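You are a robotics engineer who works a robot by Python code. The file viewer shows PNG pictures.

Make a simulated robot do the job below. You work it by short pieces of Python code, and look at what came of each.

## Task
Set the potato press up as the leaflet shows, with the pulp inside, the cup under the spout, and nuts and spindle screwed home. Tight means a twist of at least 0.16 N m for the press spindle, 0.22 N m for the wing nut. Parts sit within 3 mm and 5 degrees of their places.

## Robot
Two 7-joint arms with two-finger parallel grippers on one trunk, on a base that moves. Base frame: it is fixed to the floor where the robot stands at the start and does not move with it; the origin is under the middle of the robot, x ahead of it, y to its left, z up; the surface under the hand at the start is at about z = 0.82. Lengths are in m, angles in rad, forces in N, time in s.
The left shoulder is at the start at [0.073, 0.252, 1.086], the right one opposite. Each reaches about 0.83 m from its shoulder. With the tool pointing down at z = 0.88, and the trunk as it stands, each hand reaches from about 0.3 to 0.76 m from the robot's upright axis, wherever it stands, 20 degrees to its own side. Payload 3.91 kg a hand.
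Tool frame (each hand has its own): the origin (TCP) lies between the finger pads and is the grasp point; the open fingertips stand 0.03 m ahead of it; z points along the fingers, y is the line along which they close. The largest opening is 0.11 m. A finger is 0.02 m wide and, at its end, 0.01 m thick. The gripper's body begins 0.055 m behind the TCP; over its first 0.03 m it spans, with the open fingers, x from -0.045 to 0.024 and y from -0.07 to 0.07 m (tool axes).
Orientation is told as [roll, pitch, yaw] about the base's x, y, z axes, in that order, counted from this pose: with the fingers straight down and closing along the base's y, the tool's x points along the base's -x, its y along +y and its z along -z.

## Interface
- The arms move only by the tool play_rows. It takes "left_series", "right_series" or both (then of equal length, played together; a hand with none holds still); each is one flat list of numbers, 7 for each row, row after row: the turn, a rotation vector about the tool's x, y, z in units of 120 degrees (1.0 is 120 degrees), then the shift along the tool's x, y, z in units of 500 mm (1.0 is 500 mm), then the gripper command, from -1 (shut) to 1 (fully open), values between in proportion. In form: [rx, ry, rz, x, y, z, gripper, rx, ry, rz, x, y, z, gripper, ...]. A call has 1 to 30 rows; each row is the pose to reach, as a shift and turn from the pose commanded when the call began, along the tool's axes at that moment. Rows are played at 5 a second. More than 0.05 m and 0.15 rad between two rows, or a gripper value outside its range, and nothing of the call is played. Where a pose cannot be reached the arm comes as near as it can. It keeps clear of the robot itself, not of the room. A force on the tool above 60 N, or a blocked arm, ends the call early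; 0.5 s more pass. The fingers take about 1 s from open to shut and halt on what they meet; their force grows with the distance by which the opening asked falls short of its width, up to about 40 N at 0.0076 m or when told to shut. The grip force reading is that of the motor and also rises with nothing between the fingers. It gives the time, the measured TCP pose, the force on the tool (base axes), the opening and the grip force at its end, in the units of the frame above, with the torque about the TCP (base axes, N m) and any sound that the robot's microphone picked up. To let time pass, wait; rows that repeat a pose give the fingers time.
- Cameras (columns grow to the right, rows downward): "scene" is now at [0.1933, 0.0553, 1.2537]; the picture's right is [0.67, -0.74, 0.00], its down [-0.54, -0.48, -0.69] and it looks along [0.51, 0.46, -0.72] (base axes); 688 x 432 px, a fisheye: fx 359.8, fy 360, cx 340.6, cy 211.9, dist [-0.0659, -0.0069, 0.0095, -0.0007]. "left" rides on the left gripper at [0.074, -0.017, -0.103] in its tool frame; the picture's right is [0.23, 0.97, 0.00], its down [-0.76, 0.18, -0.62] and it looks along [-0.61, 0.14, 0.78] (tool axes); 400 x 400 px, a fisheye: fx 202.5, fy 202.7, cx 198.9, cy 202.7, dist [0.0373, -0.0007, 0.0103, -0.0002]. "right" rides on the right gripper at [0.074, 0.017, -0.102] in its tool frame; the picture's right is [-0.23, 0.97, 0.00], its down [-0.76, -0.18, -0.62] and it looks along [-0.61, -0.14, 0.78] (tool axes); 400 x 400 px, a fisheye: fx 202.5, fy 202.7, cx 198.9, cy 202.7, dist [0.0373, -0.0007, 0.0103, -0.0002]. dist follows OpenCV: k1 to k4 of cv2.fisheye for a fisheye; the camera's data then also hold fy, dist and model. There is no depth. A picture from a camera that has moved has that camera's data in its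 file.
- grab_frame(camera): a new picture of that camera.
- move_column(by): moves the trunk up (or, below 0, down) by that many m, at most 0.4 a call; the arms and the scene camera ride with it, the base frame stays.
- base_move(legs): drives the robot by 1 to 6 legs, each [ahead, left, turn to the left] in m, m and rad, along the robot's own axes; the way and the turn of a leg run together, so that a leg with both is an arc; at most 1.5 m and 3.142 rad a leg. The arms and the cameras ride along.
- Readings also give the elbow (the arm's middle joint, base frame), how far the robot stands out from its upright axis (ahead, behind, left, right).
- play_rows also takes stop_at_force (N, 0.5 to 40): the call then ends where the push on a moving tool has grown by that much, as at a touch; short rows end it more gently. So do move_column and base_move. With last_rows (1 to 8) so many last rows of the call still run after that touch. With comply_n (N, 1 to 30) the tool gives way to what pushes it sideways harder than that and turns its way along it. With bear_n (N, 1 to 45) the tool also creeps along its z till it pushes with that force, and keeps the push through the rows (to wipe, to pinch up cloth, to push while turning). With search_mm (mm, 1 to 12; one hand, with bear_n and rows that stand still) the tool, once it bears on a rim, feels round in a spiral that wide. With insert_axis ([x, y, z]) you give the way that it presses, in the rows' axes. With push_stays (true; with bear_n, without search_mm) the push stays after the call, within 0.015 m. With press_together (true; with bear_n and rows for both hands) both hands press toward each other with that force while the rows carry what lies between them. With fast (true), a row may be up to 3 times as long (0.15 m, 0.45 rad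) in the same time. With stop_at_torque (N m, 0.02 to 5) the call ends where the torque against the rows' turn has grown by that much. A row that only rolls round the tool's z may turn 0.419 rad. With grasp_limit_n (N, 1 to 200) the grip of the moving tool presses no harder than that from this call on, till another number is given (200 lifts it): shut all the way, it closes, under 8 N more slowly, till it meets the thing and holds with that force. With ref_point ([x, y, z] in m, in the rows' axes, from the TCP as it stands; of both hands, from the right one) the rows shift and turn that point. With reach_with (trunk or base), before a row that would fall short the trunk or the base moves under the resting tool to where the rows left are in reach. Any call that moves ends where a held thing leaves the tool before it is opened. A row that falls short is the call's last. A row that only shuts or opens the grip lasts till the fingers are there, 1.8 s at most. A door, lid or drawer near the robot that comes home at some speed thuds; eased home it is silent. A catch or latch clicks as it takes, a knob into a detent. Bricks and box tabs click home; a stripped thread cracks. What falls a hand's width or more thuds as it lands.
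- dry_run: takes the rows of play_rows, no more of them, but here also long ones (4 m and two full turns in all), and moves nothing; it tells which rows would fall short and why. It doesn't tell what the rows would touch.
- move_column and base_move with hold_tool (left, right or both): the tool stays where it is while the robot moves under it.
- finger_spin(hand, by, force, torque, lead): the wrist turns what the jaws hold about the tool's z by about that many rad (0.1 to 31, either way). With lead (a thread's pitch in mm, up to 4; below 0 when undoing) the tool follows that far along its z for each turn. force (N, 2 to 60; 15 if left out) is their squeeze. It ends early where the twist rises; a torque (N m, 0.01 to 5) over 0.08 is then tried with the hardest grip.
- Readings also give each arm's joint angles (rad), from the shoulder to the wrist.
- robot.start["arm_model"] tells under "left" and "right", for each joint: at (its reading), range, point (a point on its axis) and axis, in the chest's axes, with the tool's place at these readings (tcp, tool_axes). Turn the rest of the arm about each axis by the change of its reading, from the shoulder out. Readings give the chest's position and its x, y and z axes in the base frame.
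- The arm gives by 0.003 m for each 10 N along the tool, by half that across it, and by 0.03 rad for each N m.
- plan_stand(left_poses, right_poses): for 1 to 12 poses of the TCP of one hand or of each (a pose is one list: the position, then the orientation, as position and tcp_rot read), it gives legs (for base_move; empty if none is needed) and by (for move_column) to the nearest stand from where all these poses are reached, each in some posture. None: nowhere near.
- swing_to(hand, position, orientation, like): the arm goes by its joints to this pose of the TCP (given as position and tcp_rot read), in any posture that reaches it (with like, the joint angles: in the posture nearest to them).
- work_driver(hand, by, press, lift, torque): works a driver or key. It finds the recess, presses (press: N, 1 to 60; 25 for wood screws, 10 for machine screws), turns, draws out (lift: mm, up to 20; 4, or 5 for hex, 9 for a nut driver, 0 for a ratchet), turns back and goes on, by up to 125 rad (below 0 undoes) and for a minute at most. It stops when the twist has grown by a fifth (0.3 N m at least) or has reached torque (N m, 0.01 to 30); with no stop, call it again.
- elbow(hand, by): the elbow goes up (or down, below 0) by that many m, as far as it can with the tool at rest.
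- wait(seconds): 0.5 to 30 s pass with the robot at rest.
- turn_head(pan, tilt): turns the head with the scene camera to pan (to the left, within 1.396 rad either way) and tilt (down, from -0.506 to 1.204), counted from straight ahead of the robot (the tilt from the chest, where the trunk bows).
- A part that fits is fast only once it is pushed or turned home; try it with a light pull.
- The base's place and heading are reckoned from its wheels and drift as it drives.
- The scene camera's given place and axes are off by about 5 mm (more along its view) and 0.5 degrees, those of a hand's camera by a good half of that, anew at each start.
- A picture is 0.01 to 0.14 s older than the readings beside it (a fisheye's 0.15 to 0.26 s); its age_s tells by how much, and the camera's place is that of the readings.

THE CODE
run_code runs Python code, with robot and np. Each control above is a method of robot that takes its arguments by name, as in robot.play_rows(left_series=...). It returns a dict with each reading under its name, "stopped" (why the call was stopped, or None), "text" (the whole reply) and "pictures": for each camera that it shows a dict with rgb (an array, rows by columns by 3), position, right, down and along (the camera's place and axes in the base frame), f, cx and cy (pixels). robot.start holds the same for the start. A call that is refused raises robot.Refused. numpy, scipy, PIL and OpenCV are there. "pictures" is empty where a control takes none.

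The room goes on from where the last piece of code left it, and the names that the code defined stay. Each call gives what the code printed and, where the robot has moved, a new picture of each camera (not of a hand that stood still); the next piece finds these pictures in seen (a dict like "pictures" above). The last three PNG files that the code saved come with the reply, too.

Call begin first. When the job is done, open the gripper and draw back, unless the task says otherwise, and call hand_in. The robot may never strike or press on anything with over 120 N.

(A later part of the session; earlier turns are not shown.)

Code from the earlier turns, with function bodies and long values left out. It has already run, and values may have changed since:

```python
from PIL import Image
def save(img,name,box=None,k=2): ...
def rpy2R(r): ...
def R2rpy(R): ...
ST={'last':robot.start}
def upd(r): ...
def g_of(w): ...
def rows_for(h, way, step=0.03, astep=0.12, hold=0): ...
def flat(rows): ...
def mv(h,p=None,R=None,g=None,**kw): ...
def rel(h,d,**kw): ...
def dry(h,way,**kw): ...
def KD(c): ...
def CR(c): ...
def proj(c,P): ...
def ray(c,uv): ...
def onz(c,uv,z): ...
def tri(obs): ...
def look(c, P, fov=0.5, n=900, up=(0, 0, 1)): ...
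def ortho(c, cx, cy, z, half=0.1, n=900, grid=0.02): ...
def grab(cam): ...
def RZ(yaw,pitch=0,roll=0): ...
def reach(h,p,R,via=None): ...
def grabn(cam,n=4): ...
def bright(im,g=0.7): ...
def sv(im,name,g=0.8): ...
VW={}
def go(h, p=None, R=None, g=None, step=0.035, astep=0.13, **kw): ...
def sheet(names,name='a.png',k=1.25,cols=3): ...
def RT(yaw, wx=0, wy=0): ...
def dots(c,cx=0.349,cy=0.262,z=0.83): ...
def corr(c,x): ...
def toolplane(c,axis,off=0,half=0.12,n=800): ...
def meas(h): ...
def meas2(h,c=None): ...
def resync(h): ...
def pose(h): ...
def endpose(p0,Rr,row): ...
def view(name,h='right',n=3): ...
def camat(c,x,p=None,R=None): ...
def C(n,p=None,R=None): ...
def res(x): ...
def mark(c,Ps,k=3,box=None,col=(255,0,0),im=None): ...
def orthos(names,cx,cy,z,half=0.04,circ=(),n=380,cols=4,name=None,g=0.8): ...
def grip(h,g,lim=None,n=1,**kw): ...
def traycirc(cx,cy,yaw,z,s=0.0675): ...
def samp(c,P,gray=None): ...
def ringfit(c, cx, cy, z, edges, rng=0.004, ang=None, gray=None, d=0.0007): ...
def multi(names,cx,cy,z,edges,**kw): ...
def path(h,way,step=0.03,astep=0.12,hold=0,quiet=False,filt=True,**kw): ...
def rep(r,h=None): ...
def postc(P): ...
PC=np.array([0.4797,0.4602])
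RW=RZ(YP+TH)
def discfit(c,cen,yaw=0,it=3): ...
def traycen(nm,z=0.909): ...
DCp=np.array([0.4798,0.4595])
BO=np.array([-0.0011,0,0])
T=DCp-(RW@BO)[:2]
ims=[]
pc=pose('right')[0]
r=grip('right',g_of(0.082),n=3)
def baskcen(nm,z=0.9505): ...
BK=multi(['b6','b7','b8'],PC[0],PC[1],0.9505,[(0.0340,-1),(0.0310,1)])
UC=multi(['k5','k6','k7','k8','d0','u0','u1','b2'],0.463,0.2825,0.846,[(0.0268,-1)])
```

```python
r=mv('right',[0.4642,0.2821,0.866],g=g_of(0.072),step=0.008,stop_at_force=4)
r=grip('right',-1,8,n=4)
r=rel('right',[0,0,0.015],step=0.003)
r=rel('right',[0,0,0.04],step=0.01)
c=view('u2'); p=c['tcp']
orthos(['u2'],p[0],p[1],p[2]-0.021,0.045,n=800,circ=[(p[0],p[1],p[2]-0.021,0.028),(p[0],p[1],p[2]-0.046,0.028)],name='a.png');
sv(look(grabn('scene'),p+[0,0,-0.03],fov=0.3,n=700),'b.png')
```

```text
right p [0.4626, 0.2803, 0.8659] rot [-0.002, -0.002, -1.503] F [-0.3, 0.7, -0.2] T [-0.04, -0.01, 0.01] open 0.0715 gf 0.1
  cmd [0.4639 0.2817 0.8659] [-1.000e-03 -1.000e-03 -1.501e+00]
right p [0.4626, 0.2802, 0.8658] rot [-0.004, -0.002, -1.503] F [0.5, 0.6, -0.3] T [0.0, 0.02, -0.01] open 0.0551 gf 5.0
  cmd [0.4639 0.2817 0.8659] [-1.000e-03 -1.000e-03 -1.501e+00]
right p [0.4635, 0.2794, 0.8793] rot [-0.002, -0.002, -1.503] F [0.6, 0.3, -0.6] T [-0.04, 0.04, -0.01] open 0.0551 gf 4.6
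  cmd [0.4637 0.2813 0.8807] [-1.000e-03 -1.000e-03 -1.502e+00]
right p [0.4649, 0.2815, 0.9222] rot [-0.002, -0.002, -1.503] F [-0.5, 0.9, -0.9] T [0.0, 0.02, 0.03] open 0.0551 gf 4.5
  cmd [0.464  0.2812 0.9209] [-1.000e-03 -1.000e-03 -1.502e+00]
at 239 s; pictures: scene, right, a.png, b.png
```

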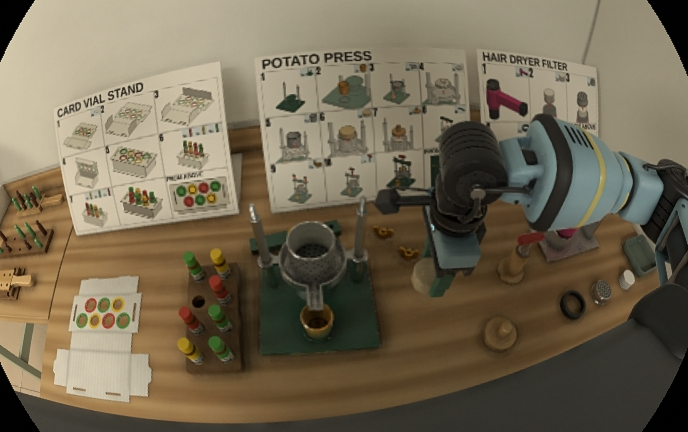

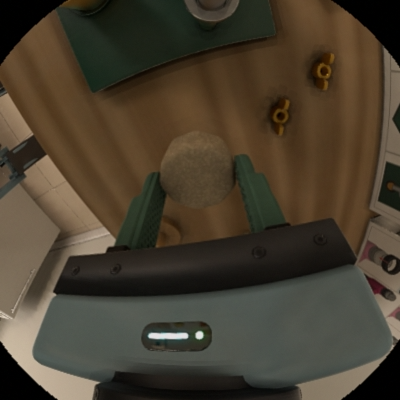

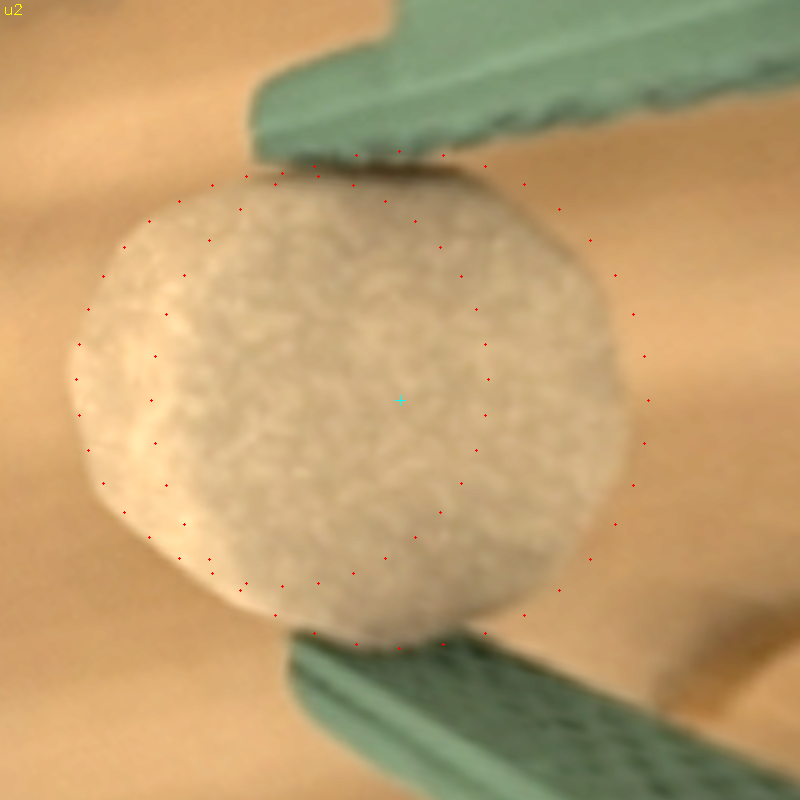

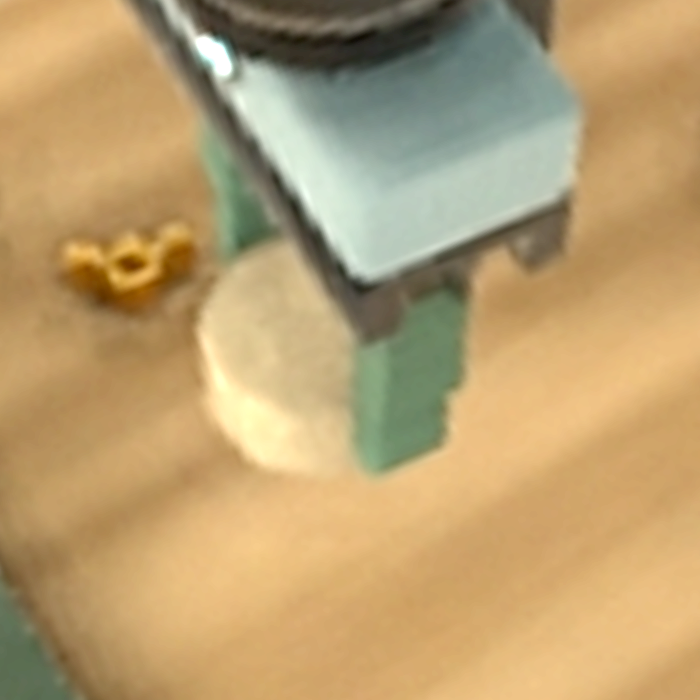

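```python
BK=np.array([0.4808,0.4602])
go('right',[0.464,0.281,1.105],step=0.02); go('right',[BK[0],BK[1],1.105],RW,step=0.015)
r=go('right',[BK[0],BK[1],1.01],step=0.015); c=view('u3'); p=c['cmd'][0]; rep(r,'right')
print(baskcen('u3',0.9495),p)
orthos([C('u3',*c['cmd'])],p[0],p[1],0.9495,0.05,n=800,circ=[(p[0],p[1],0.9495,0.034),(p[0],p[1],0.9495,0.031),(p[0],p[1],p[2]-0.046,0.028)],name='a.png');
sv(look(grabn('scene'),p+[0,0,-0.05],fov=0.3,n=700),'b.png')
```

```text
right p [0.4807, 0.4595, 1.009] rot [0.004, 0.0, -2.164] F [-0.3, 0.8, -0.2] T [-0.02, 0.0, -0.02] open 0.0551 gf 5.2
[0.48136667 0.46236667 0.9495    ] [0.48095173 0.45974931 1.00991381]
at 247 s; pictures: scene, right, a.png, b.png
```

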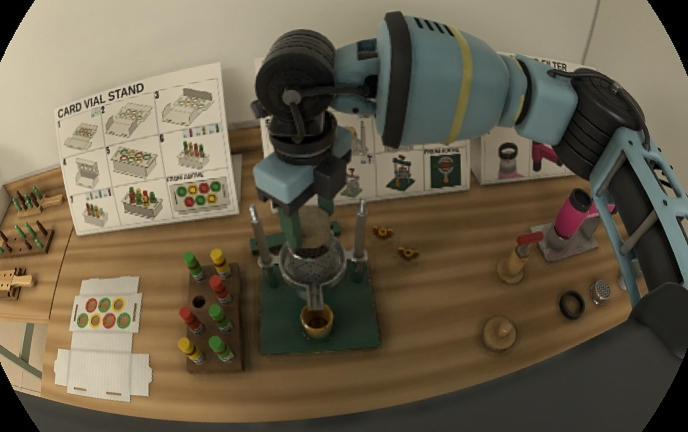

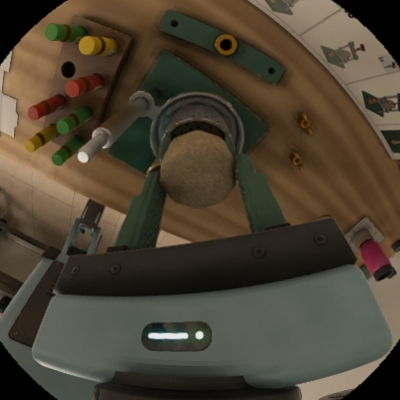

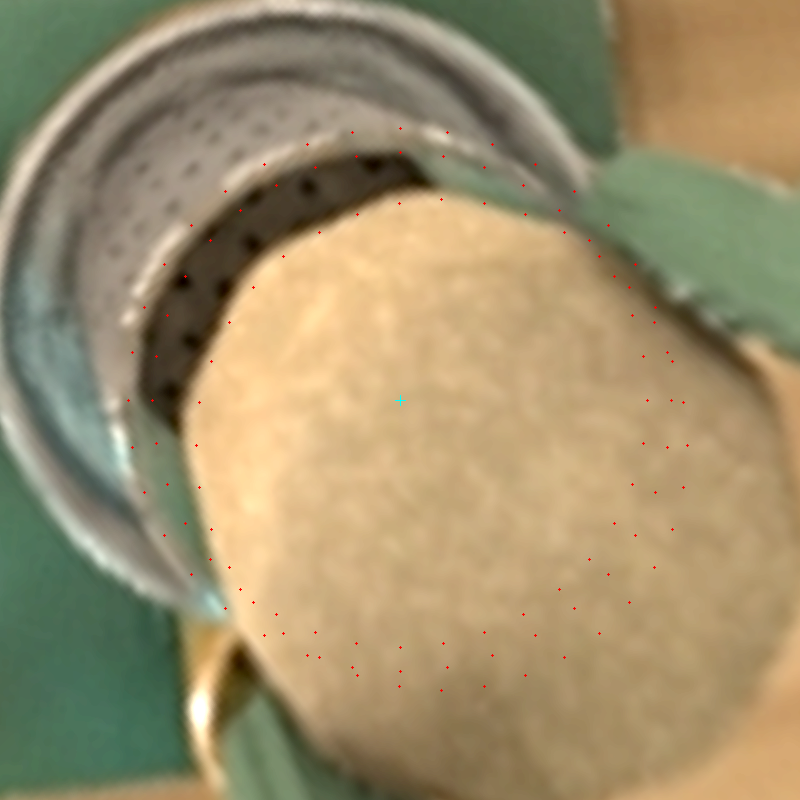

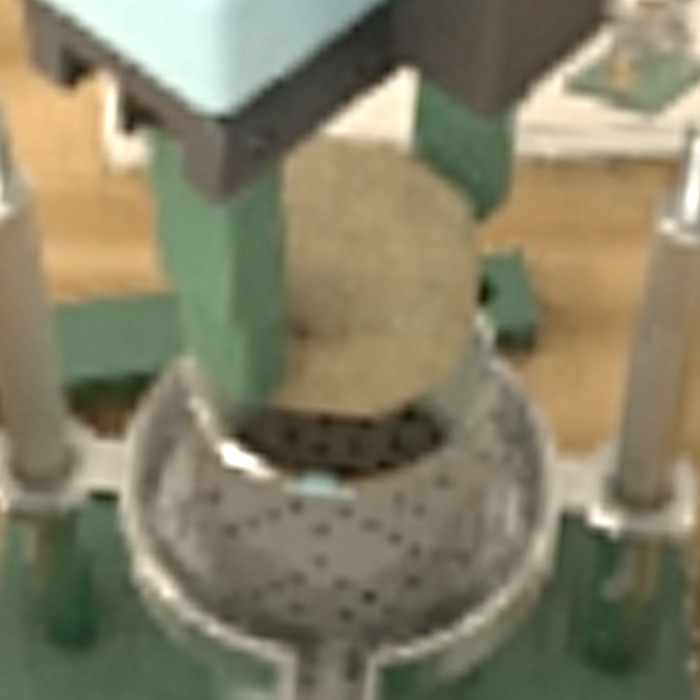

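```python
pc=pose('right')[0]
mv('right',[pc[0],pc[1]+0.0007,1.002],quiet=True)
pc=pose('right')[0]
r=mv('right',[pc[0],pc[1],0.9815],step=0.001,stop_at_force=3)
c=view('u4'); p=c['cmd'][0]; rep(ST['last'],'right')
orthos([C('u4',*c['cmd'])],p[0],p[1],0.9495,0.05,n=800,circ=[(p[0],p[1],0.9495,0.034),(p[0],p[1],0.9495,0.031)],name='a.png');
sv(look(grabn('scene'),p+[0,0,-0.04],fov=0.3,n=700),'b.png')
```

```text
right p [0.4809, 0.4619, 0.9809] rot [0.004, 0.0, -2.162] F [0.2, -0.7, 0.4] T [0.02, 0.02, 0.01] open 0.0551 gf 4.9
  cmd [0.481  0.4604 0.9812] [ 2.000e-03 -0.000e+00 -2.161e+00]
right p [0.481, 0.4619, 0.9809] rot [0.002, 0.0, -2.162] F [0.4, 0.0, 0.0] T [0.02, -0.02, 0.03] open 0.0551 gf 4.8
at 252 s; pictures: scene, right, a.png, b.png
```

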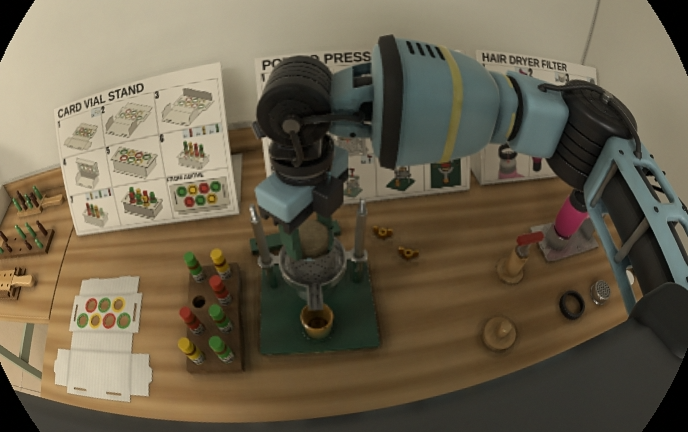

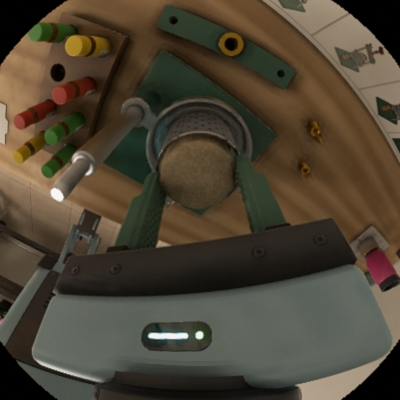

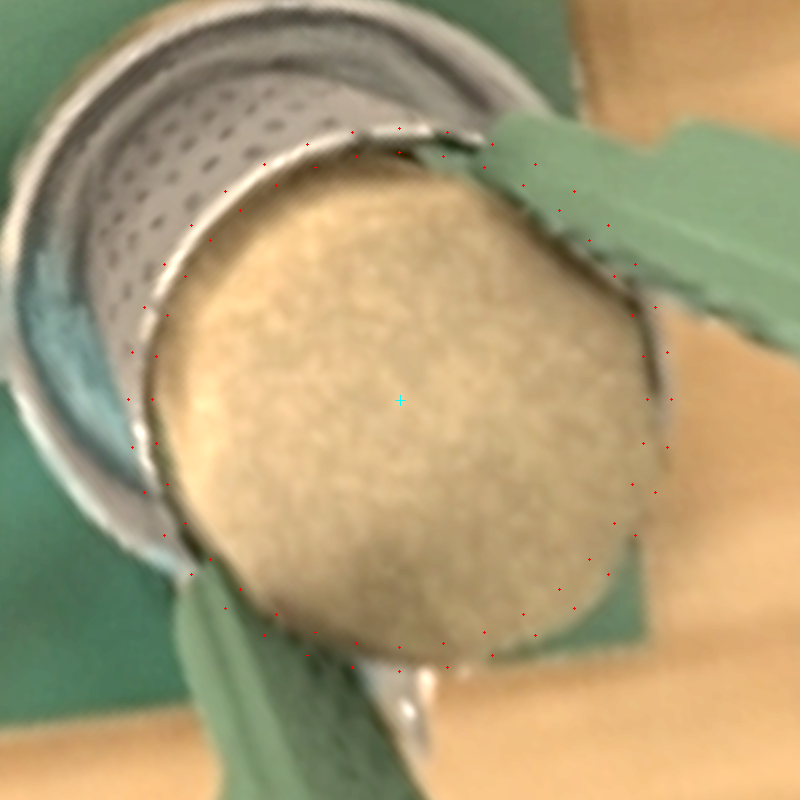

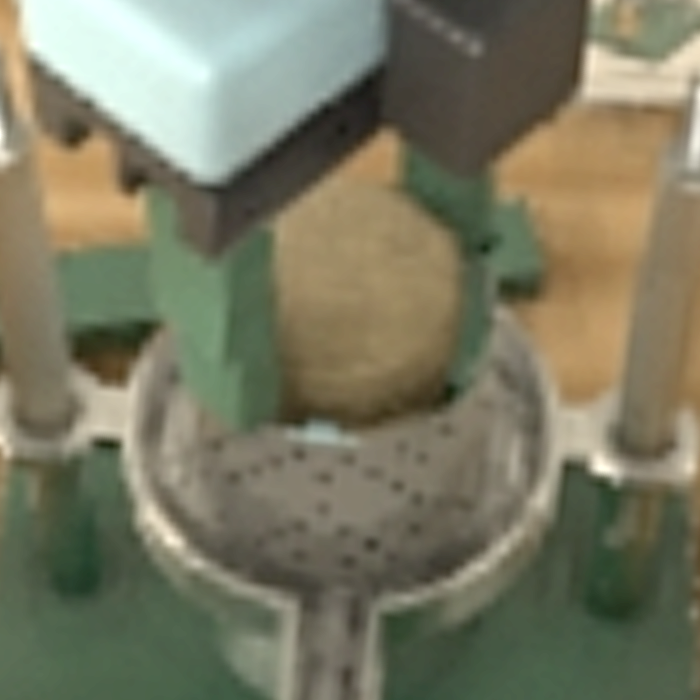

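```python
r=grip('right',g_of(0.066),n=4); print(r['text'][-400:])
go('right',pose('right')[0]+[0,0,0.04],step=0.01); c=view('u5')
go('right',[PC[0],PC[1],1.09]); c=view('u6')
print(baskcen('u5',0.9495),baskcen('u6',0.9495))
orthos(['u5','u6'],BK[0],BK[1],0.927,0.055,n=700,circ=[(BK[0],BK[1],0.927,0.028),(BK[0],BK[1],0.9495,0.034)],name='a.png');
go('right',[0.40,0.20,1.09],g=g_of(0.04)); go('right',[0.3868,0.154,0.99]); view('g0'); go('right',[0.3868,0.154,0.915]); view('g1')
GC=multi(['k0','k1','k2','k6','k12','k13','b2','g0','g1'],0.3868,0.154,0.829,[(0.03,-1)])
orthos(['g0','g1'],GC[0],GC[1],GC[2],0.04,n=700,circ=[(GC[0],GC[1],GC[2],0.03),(GC[0],GC[1],0.85,0.01)],name='b.png');
```

```text
right p [0.4809, 0.4619, 0.9808] rot [0.002, 0.0, -2.162] F [-0.7, -0.4, 0.1] T [-0.01, 0.04, -0.02] open 0.066 gf 0.1
  cmd [0.481  0.4604 0.9812] [ 2.000e-03 -0.000e+00 -2.161e+00]
.602]
right_elbow: [0.4553, 0.1508, 1.1811]
right joints allow a turn about the tool's z of: [2.443, -3.491]
trunk travel left (down, up): [-0.431, 0.083]
robot x, y, heading: [0.0143, 0.3873, 0.191]
stands out: [0.558, 0.28, 0.606, 0.369]
chest position: [0.0525, 0.3947, 1.1804]
chest axes: [[0.9022, 0.1731, -0.395], [-0.1884, 0.9821, 0.0], [0.388, 0.0744, 0.9187]]
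head pan, tilt: [-0.152, 0.852]
[0.48186667 0.4607     0.9495    ] [0.47986667 0.45903333 0.9495    ]
[0.3869 0.1538 0.8306] [[0.0, 0.3], [0.0, -0.3], [0.1, -0.1], [-0.3, -0.2], [-0.3, 0.6], [0.1, -0.2], [-0.2, -0.0], [0.1, 0.5], [-0.3, -0.4]]
at 262 s; pictures: scene, right, a.png, b.png
```

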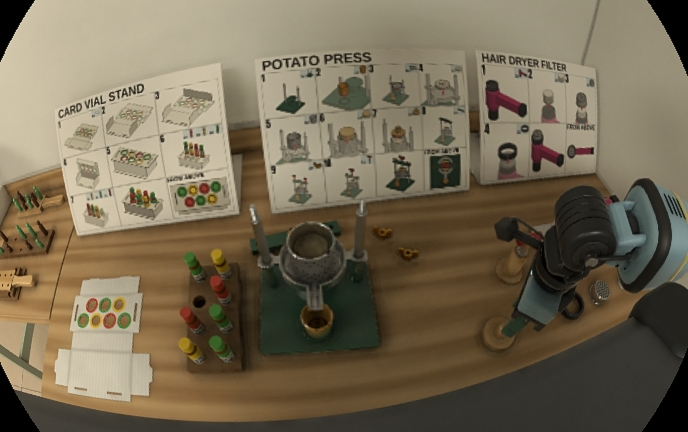

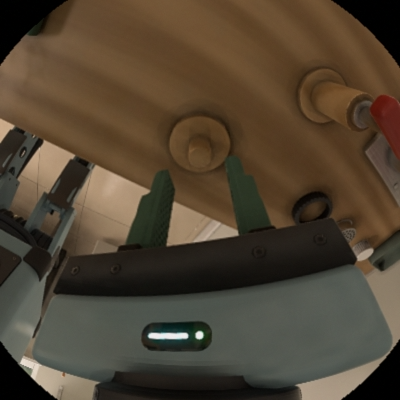

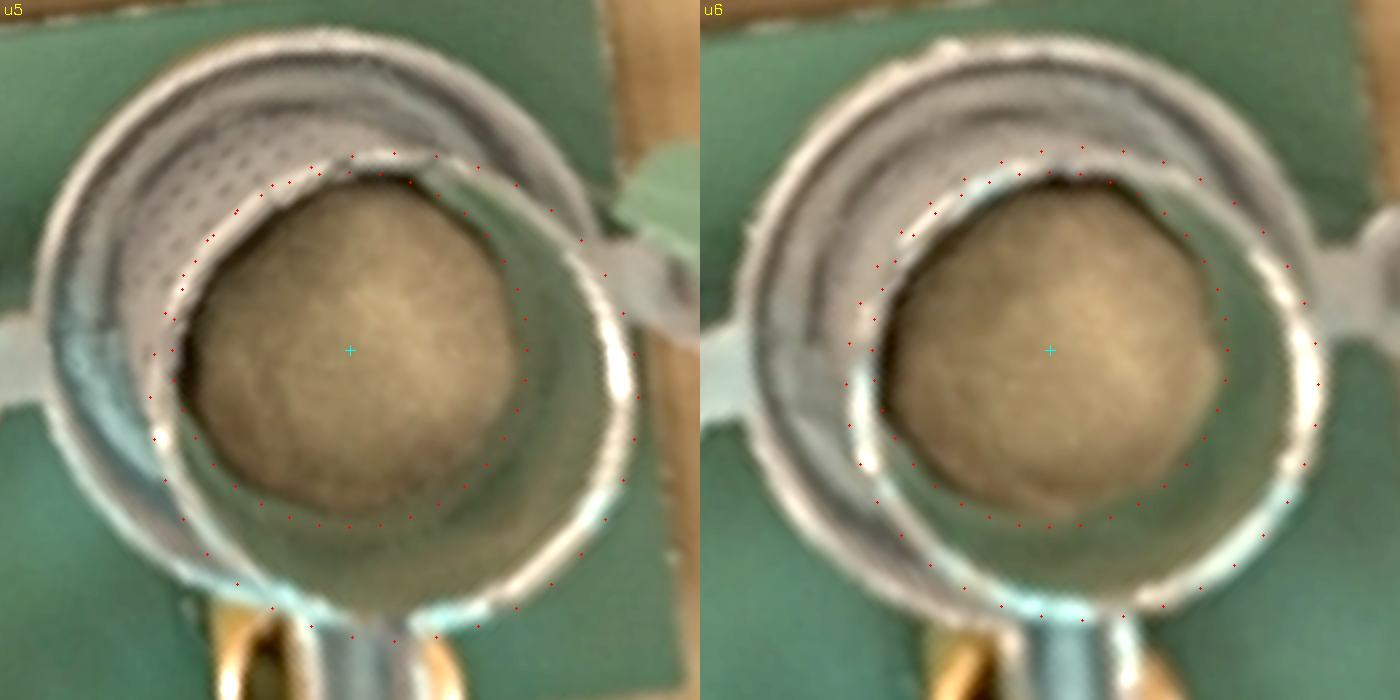

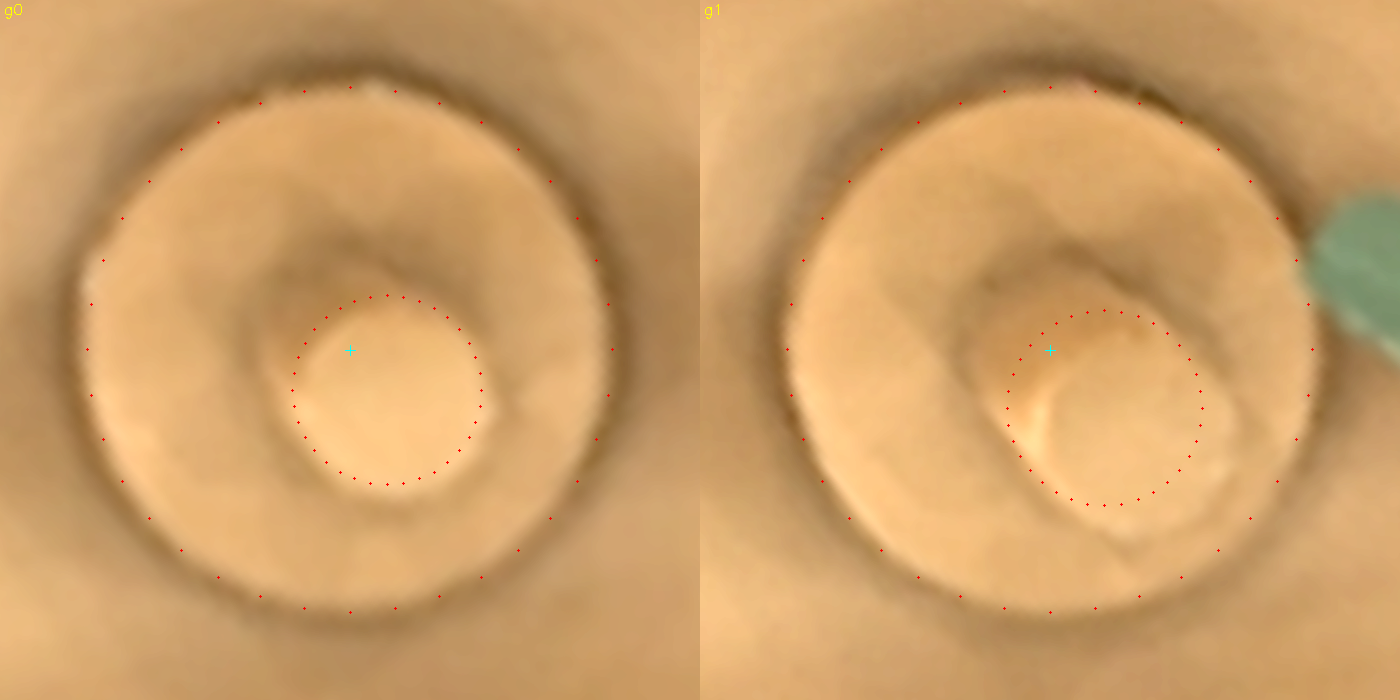

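```python
r=mv('right',[0.3869,0.1538,0.866],step=0.008,stop_at_force=4)
r=grip('right',-1,20,n=3)
r=rel('right',[0,0,0.015],step=0.005,quiet=True)
r=rel('right',[0,0,0.07],step=0.02)
c=view('g2'); p=c['tcp']
b=ringfit(C('g2'),p[0],p[1],p[2]-0.0355,[(0.03,0)]); print(b-p)
orthos(['g2'],p[0],p[1],p[2]-0.0355,0.045,n=800,circ=[(p[0],p[1],p[2]-0.0355,0.03),(p[0],p[1],p[2]-0.0455,0.03),(p[0],p[1],p[2]-0.01,0.01)],name='a.png');
```

```text
right p [0.3866, 0.1557, 0.8658] rot [0.001, 0.003, -2.159] F [-0.1, -0.6, -0.2] T [-0.05, 0.0, 0.02] open 0.0412 gf 0.1
  cmd [0.3868 0.1539 0.8659] [ 2.000e-03 -0.000e+00 -2.161e+00]
right p [0.3866, 0.1557, 0.8657] rot [0.001, 0.003, -2.159] F [-0.2, 1.2, 0.5] T [0.02, 0.0, -0.01] open 0.0186 gf 18.6
  cmd [0.3868 0.1539 0.8659] [ 2.000e-03 -0.000e+00 -2.161e+00]
right p [0.3873, 0.1547, 0.9526] rot [0.001, 0.003, -2.159] F [0.2, -0.1, 0.1] T [0.01, 0.0, 0.02] open 0.0186 gf 18.4
  cmd [0.387  0.1538 0.9514] [ 2.00e-03  1.00e-03 -2.16e+00]
[-0.00016667 -0.00016667 -0.0355    ]
at 270 s; pictures: scene, right, a.png
```

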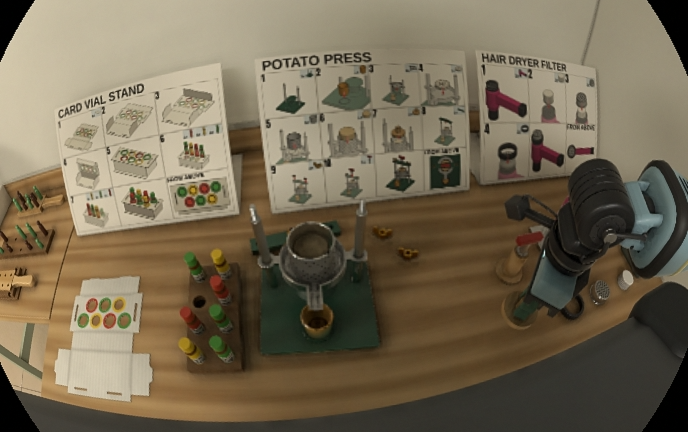

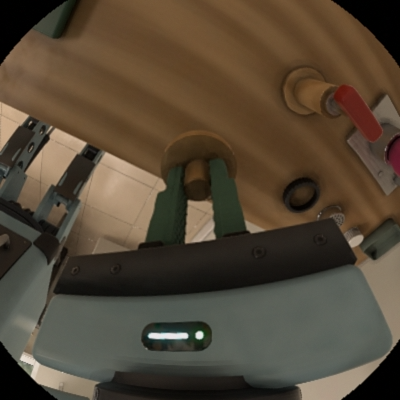

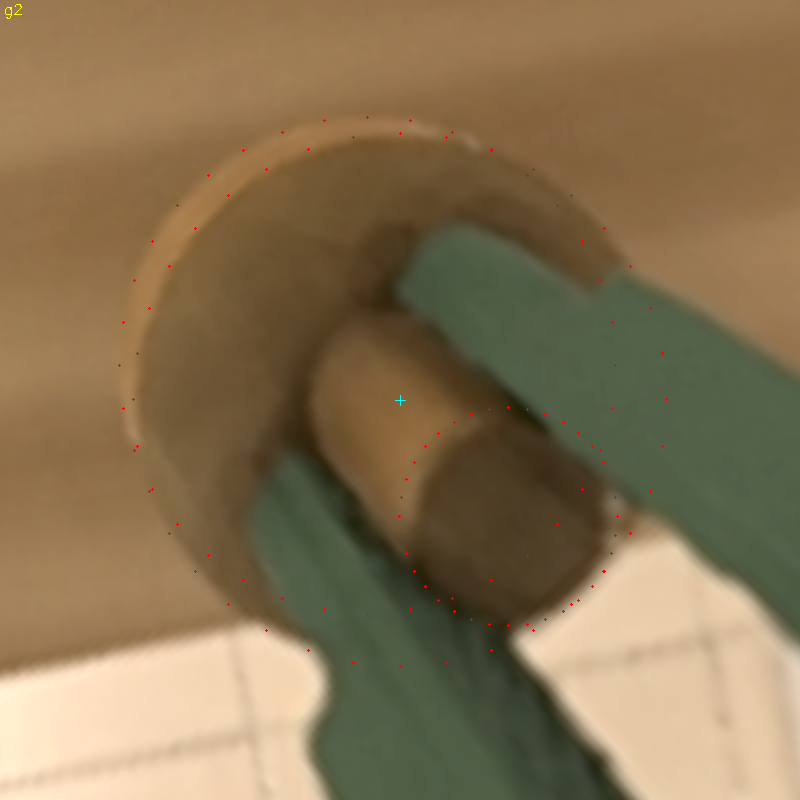

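```python
BK=np.array([0.4810,0.4604])
go('right',[0.40,0.18,1.105]); go('right',[BK[0],BK[1],1.105],RW)
go('right',[BK[0],BK[1],1.04],step=0.015); c=view('g3'); print(baskcen('g3',0.9495),c['cmd'][0])
r=go('right',[BK[0],BK[1],1.0],step=0.01); c=view('g4'); p=c['cmd'][0]; rep(r,'right')
ims=[]
for nm in ('g3','g4'):
    c=VW[nm]; p=c['cmd'][0]
    ims.append(orthos([C(nm,*c['cmd'])],p[0],p[1],0.9495,0.045,n=750,circ=[(p[0],p[1],0.9495,0.034),(p[0],p[1],0.9495,0.031)]))
Image.fromarray(np.hstack(ims)).save('a.png')
sv(look(grabn('scene'),p+[0,0,-0.05],fov=0.3,n=700),'b.png')
```

```text
[0.4807     0.46103333 0.9495    ] [0.48084286 0.46025746 1.04007876]
right p [0.4828, 0.462, 0.9995] rot [0.001, 0.003, -2.159] F [0.8, 0.6, 0.2] T [0.01, 0.0, -0.03] open 0.0186 gf 18.9
at 277 s; pictures: scene, right, a.png, b.png
```

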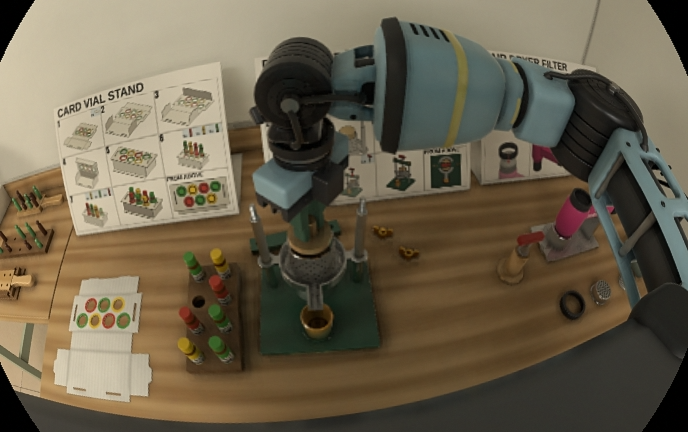

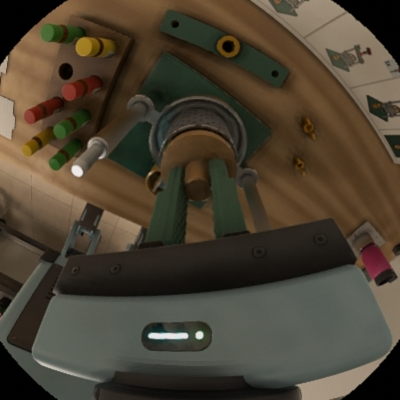

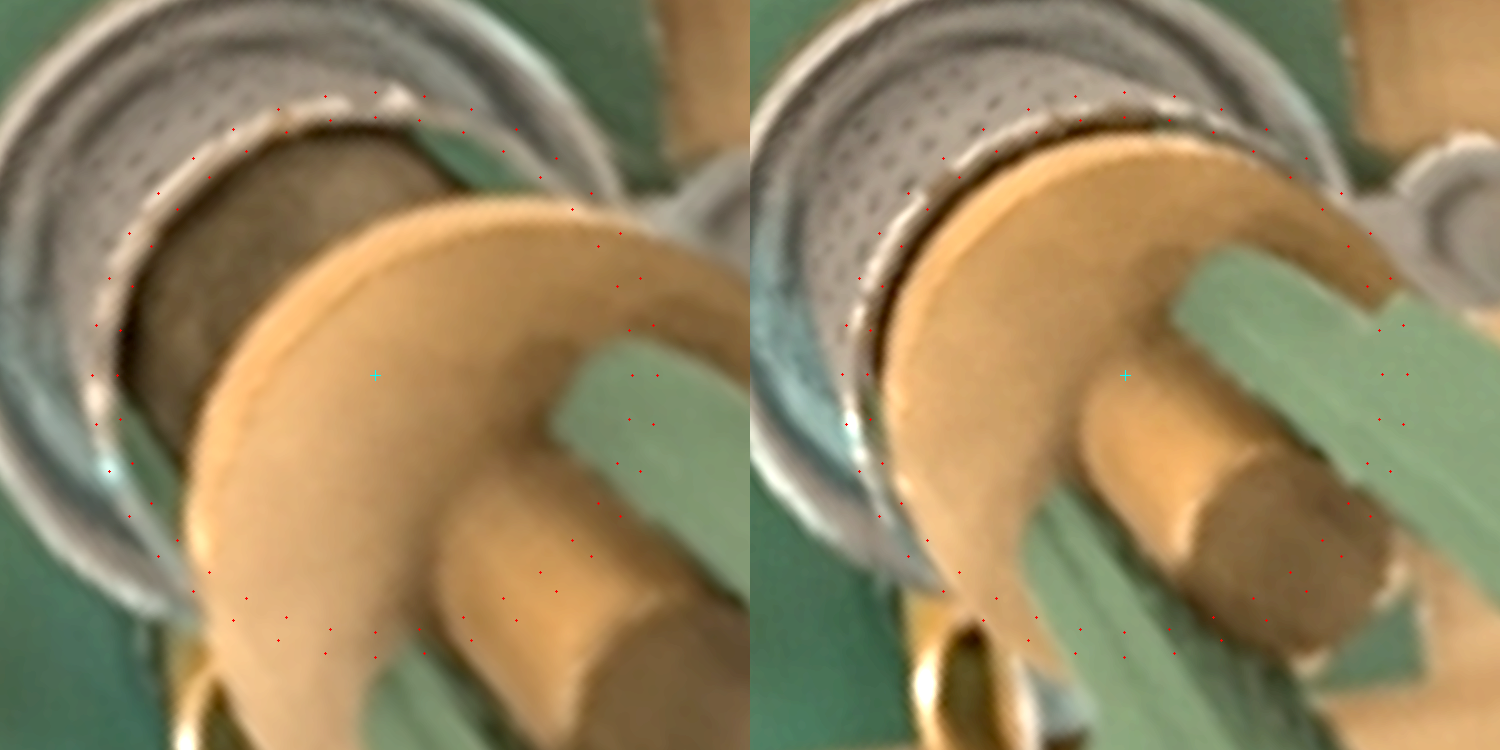

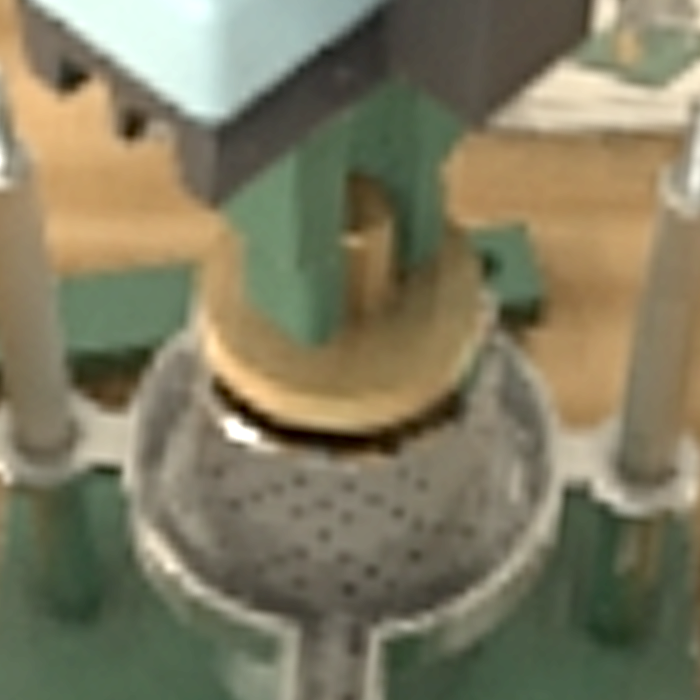

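```python
pc=pose('right')[0]
mv('right',[pc[0]-0.0004,pc[1]-0.0002,0.9985],quiet=True,filt=False)
pc=pose('right')[0]
r=mv('right',[pc[0],pc[1],0.966],step=0.0012,stop_at_force=4)
c=view('g5'); p=c['cmd'][0]; rep(ST['last'],'right')
orthos([C('g5',*c['cmd'])],p[0],p[1],0.9495,0.045,n=750,circ=[(p[0],p[1],0.9495,0.034),(p[0],p[1],0.9495,0.031)],name='a.png');
sv(look(grabn('scene'),p+[0,0,-0.03],fov=0.3,n=700),'b.png')
```

```text
right p [0.4803, 0.4597, 0.9774] rot [0.001, 0.003, -2.159] F [0.2, -0.1, 0.1] T [0.01, 0.04, 0.01] open 0.0186 gf 18.9
  t 282.3 {'stopped': "stopped in row 21 (right hand): the force on the tool changed by as much as was asked; the commanded pose now lies on the row's line, as far along as the tool got"}
  cmd [0.4809 0.4603 0.977 ] [ 1.00e-03  1.00e-03 -2.16e+00]
right p [0.4803, 0.4597, 0.9774] rot [0.001, 0.003, -2.159] F [0.7, 1.0, 0.6] T [-0.01, 0.01, -0.02] open 0.0186 gf 18.5
at 283 s; pictures: scene, right, a.png, b.png
```

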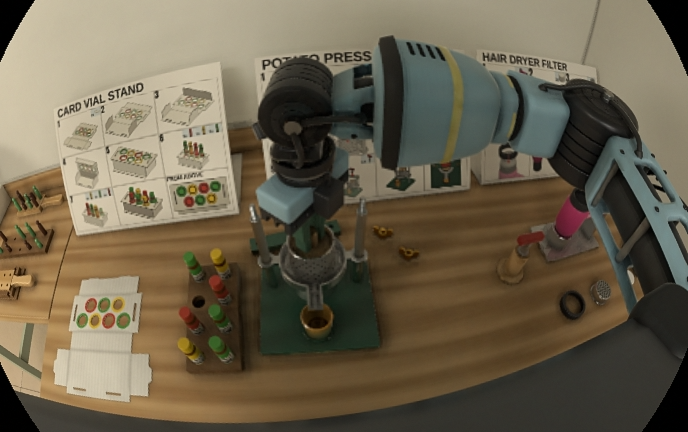

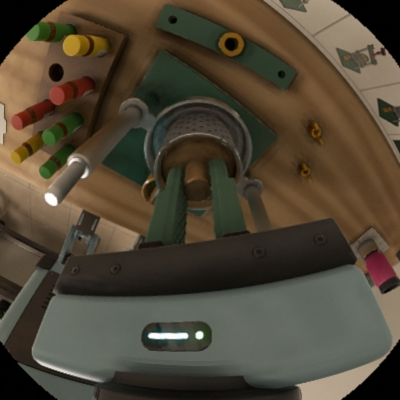

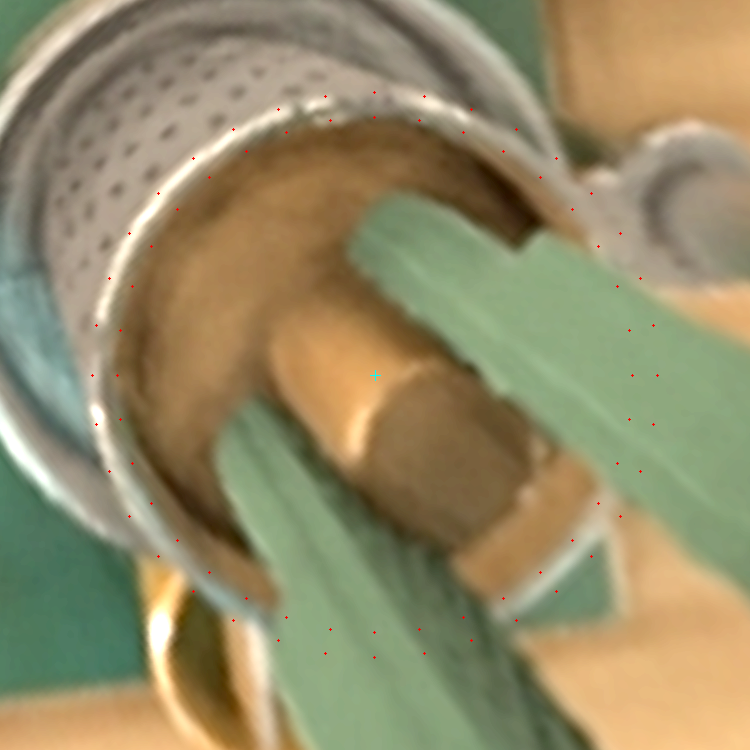

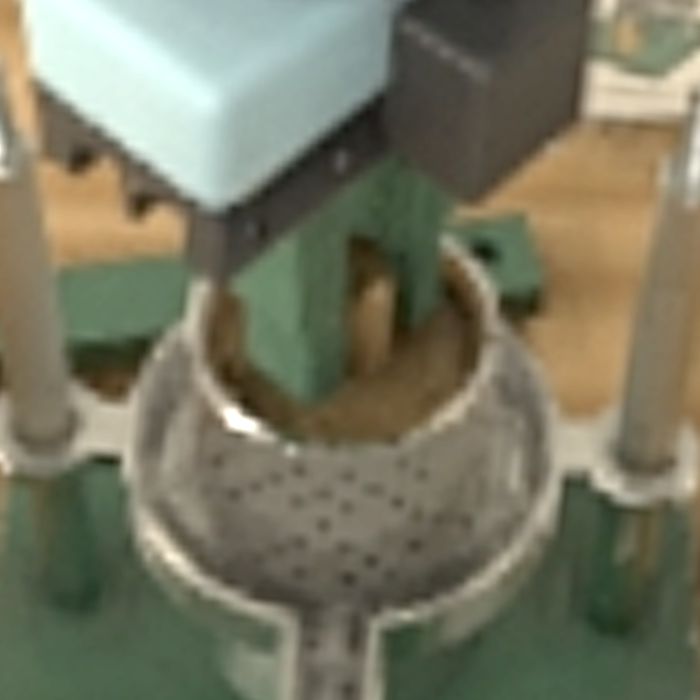

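```python
r=grip('right',g_of(0.028),n=3)
go('right',pose('right')[0]+[0,0,0.04],step=0.008); c=view('g6')
go('right',[PC[0],PC[1],1.09]); c=view('g7')
orthos(['g6','g7'],BK[0],BK[1],0.94,0.05,n=600,circ=[(BK[0],BK[1],0.966,0.01),(BK[0],BK[1],0.9495,0.034)],name='a.png');
go('right',[0.585,0.50,1.09],RZ(-1.3),g=g_of(0.06)); view('x0')
orthos(['p0','x0','t11','d5'],0.585,0.505,0.832,0.095,n=700,cols=2,name='b.png');
```

```text
right p [0.4803, 0.4597, 0.9774] rot [0.001, 0.003, -2.159] F [0.4, -0.4, -0.2] T [0.0, 0.0, -0.03] open 0.0279 gf 0.0
  cmd [0.4809 0.4603 0.977 ] [ 1.00e-03  1.00e-03 -2.16e+00]
at 289 s; pictures: scene, right, a.png, b.png
```

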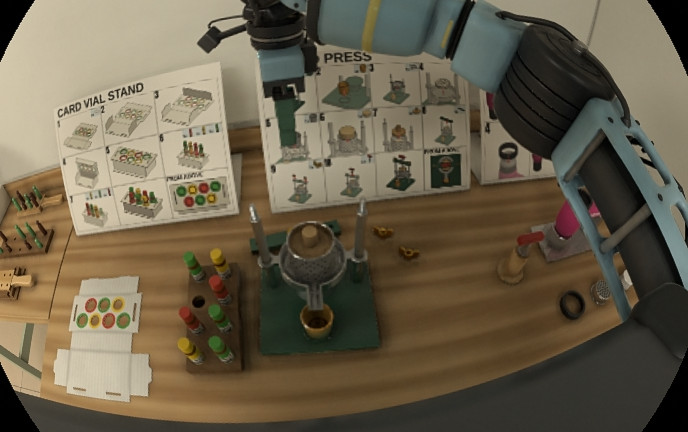

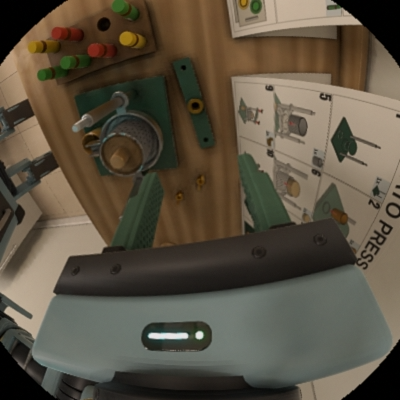

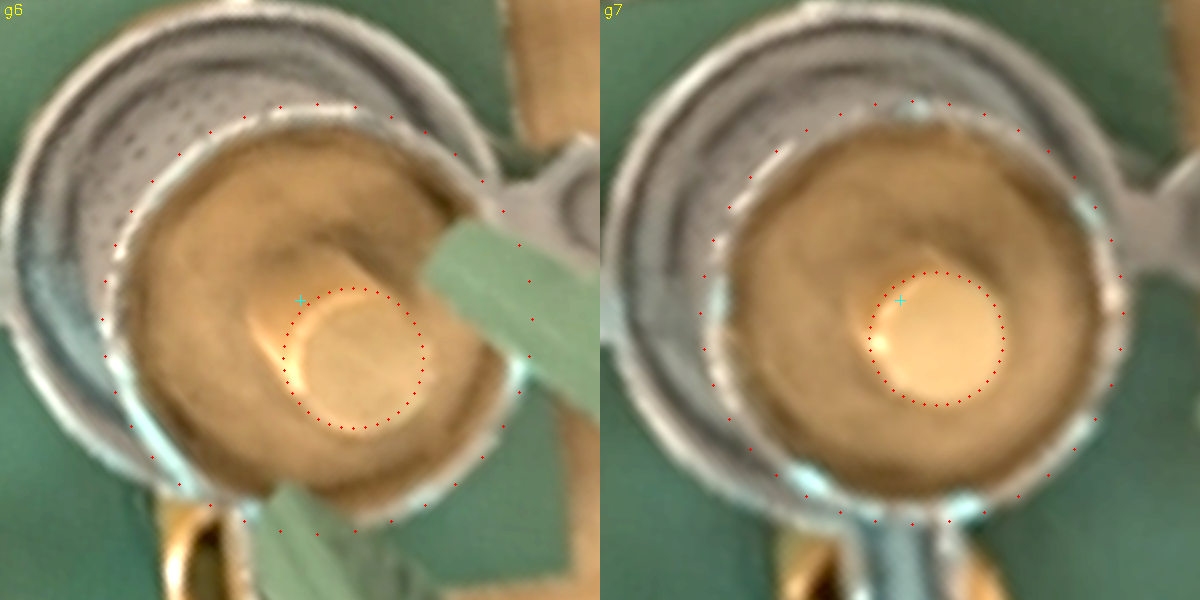

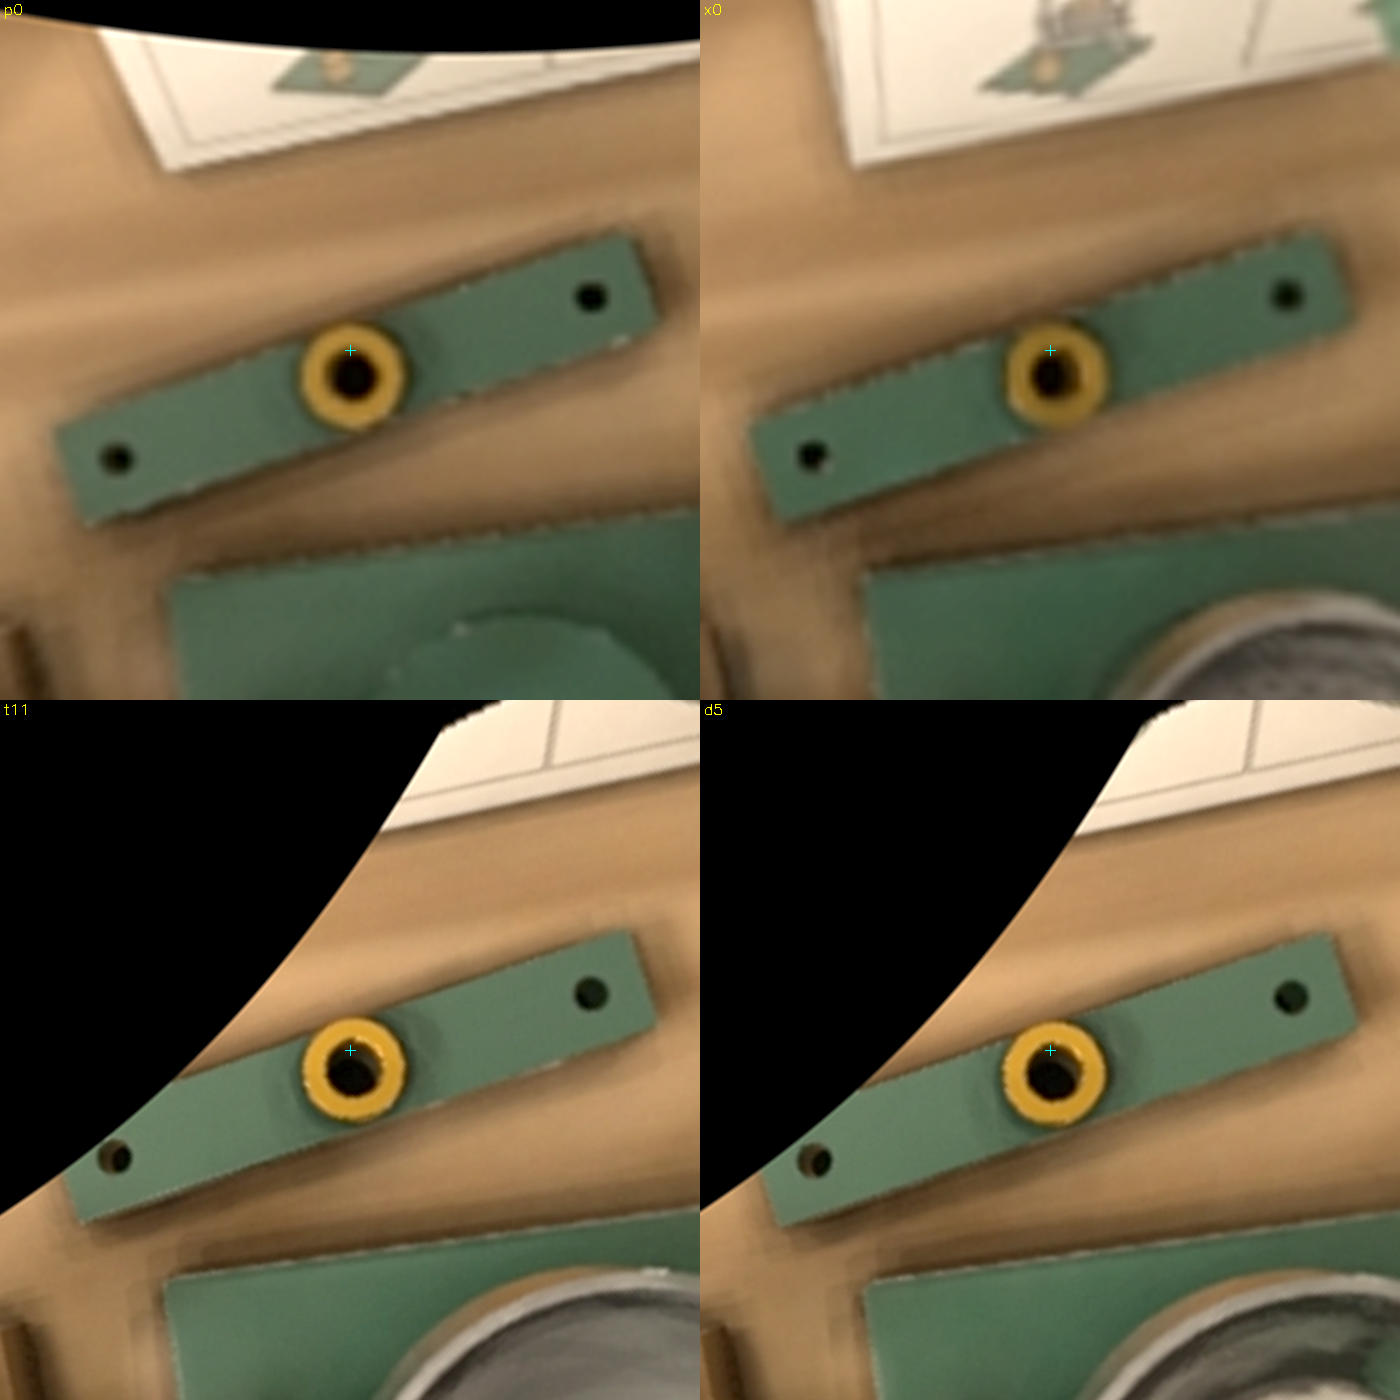

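```python
PRt=np.array([0.4889,0.3919,1.0273]); PLt=np.array([0.4714,0.5273,1.0273])
def clear(h='right'):
    r=ST['last']; p,R=meas(h); w=p-0.19*R[:,2]; e=np.array(r[h+'_elbow']); out=[]
    for P_ in (PRt,PLt):
        t=np.clip((P_-w)@(e-w)/((e-w)@(e-w)),0,1); out.append((round(float(np.linalg.norm(w+t*(e-w)-P_)),3),round(float(t),2)))
    print('elbow',e,'wrist',w.round(3),'dist to posts',out, r[h+'_joint angles'])
XY=0.33; RX=RZ(XY-np.pi/2)
XC=np.array([0.5777,0.504])
go('right',[XC[0]+0.006,XC[1]+0.002,1.0],RX,g=g_of(0.055)); view('x1'); clear()
go('right',[XC[0]+0.006,XC[1]+0.002,0.94],step=0.015,stop_at_force=5); view('x2'); clear()
u=np.array([-np.sin(XY),np.cos(XY)])
HL=multi(['p0','p1','x0','x1','x2','t11','d5'],*(XC+0.068*u),0.832,[(0.0046,1)],rng=0.003)
HR=multi(['p0','p1','p2','x0','x1','x2','t11','d5'],*(XC-0.068*u),0.832,[(0.0046,1)],rng=0.003)
HB=multi(['p0','p1','p2','x0','x1','x2','t11','d5'],*XC,0.835,[(0.007,1),(0.014,-1)],rng=0.003)
print((HL+HR)/2,np.linalg.norm(HL-HR),np.arctan2(*(HL-HR)[:2]*[-1,1]))
orthos(['x2'],XC[0],XC[1],0.832,0.09,n=1200,circ=[(*HL,0.0046),(*HR,0.0046),(*HB,0.007),(*HB,0.014)],name='a.png');
```

```text
elbow [0.4399 0.2329 1.1795] wrist [0.587 0.507 1.191] dist to posts [(0.161, 0.49), (0.196, 0.14)] [2.007, 0.028, -1.545, 1.021, -1.559, 1.609, -0.712]
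elbow [0.4407 0.2334 1.1445] wrist [0.583 0.506 1.129] dist to posts [(0.113, 0.45), (0.15, 0.09)] [1.915, 0.033, -1.592, 1.035, -1.613, 1.52, -0.703]
[0.5558 0.5691 0.8306] [[-0.1, -0.3], [-0.2, -0.4], [-0.2, 0.3], [-0.2, -0.2], [-0.4, -0.0], [0.1, 0.3], [0.9, -0.4]]
[0.5997 0.4397 0.8325] [[-0.3, -0.2], [0.2, -0.0], [0.1, -0.6], [-0.0, 0.4], [0.4, 0.2], [-0.3, 0.2], [-0.4, 0.2], [0.3, -0.6]]
[0.5778 0.5044 0.8394] [[-0.4, -0.3], [0.1, -0.2], [-0.1, -0.5], [-0.0, 0.3], [0.1, 0.1], [-0.5, 0.2], [-0.0, 0.2], [0.8, -0.5]]
[0.57772277 0.50442246 0.83155561] 0.13665553774101208 0.3270599178875687
at 294 s; pictures: scene, right, a.png
```

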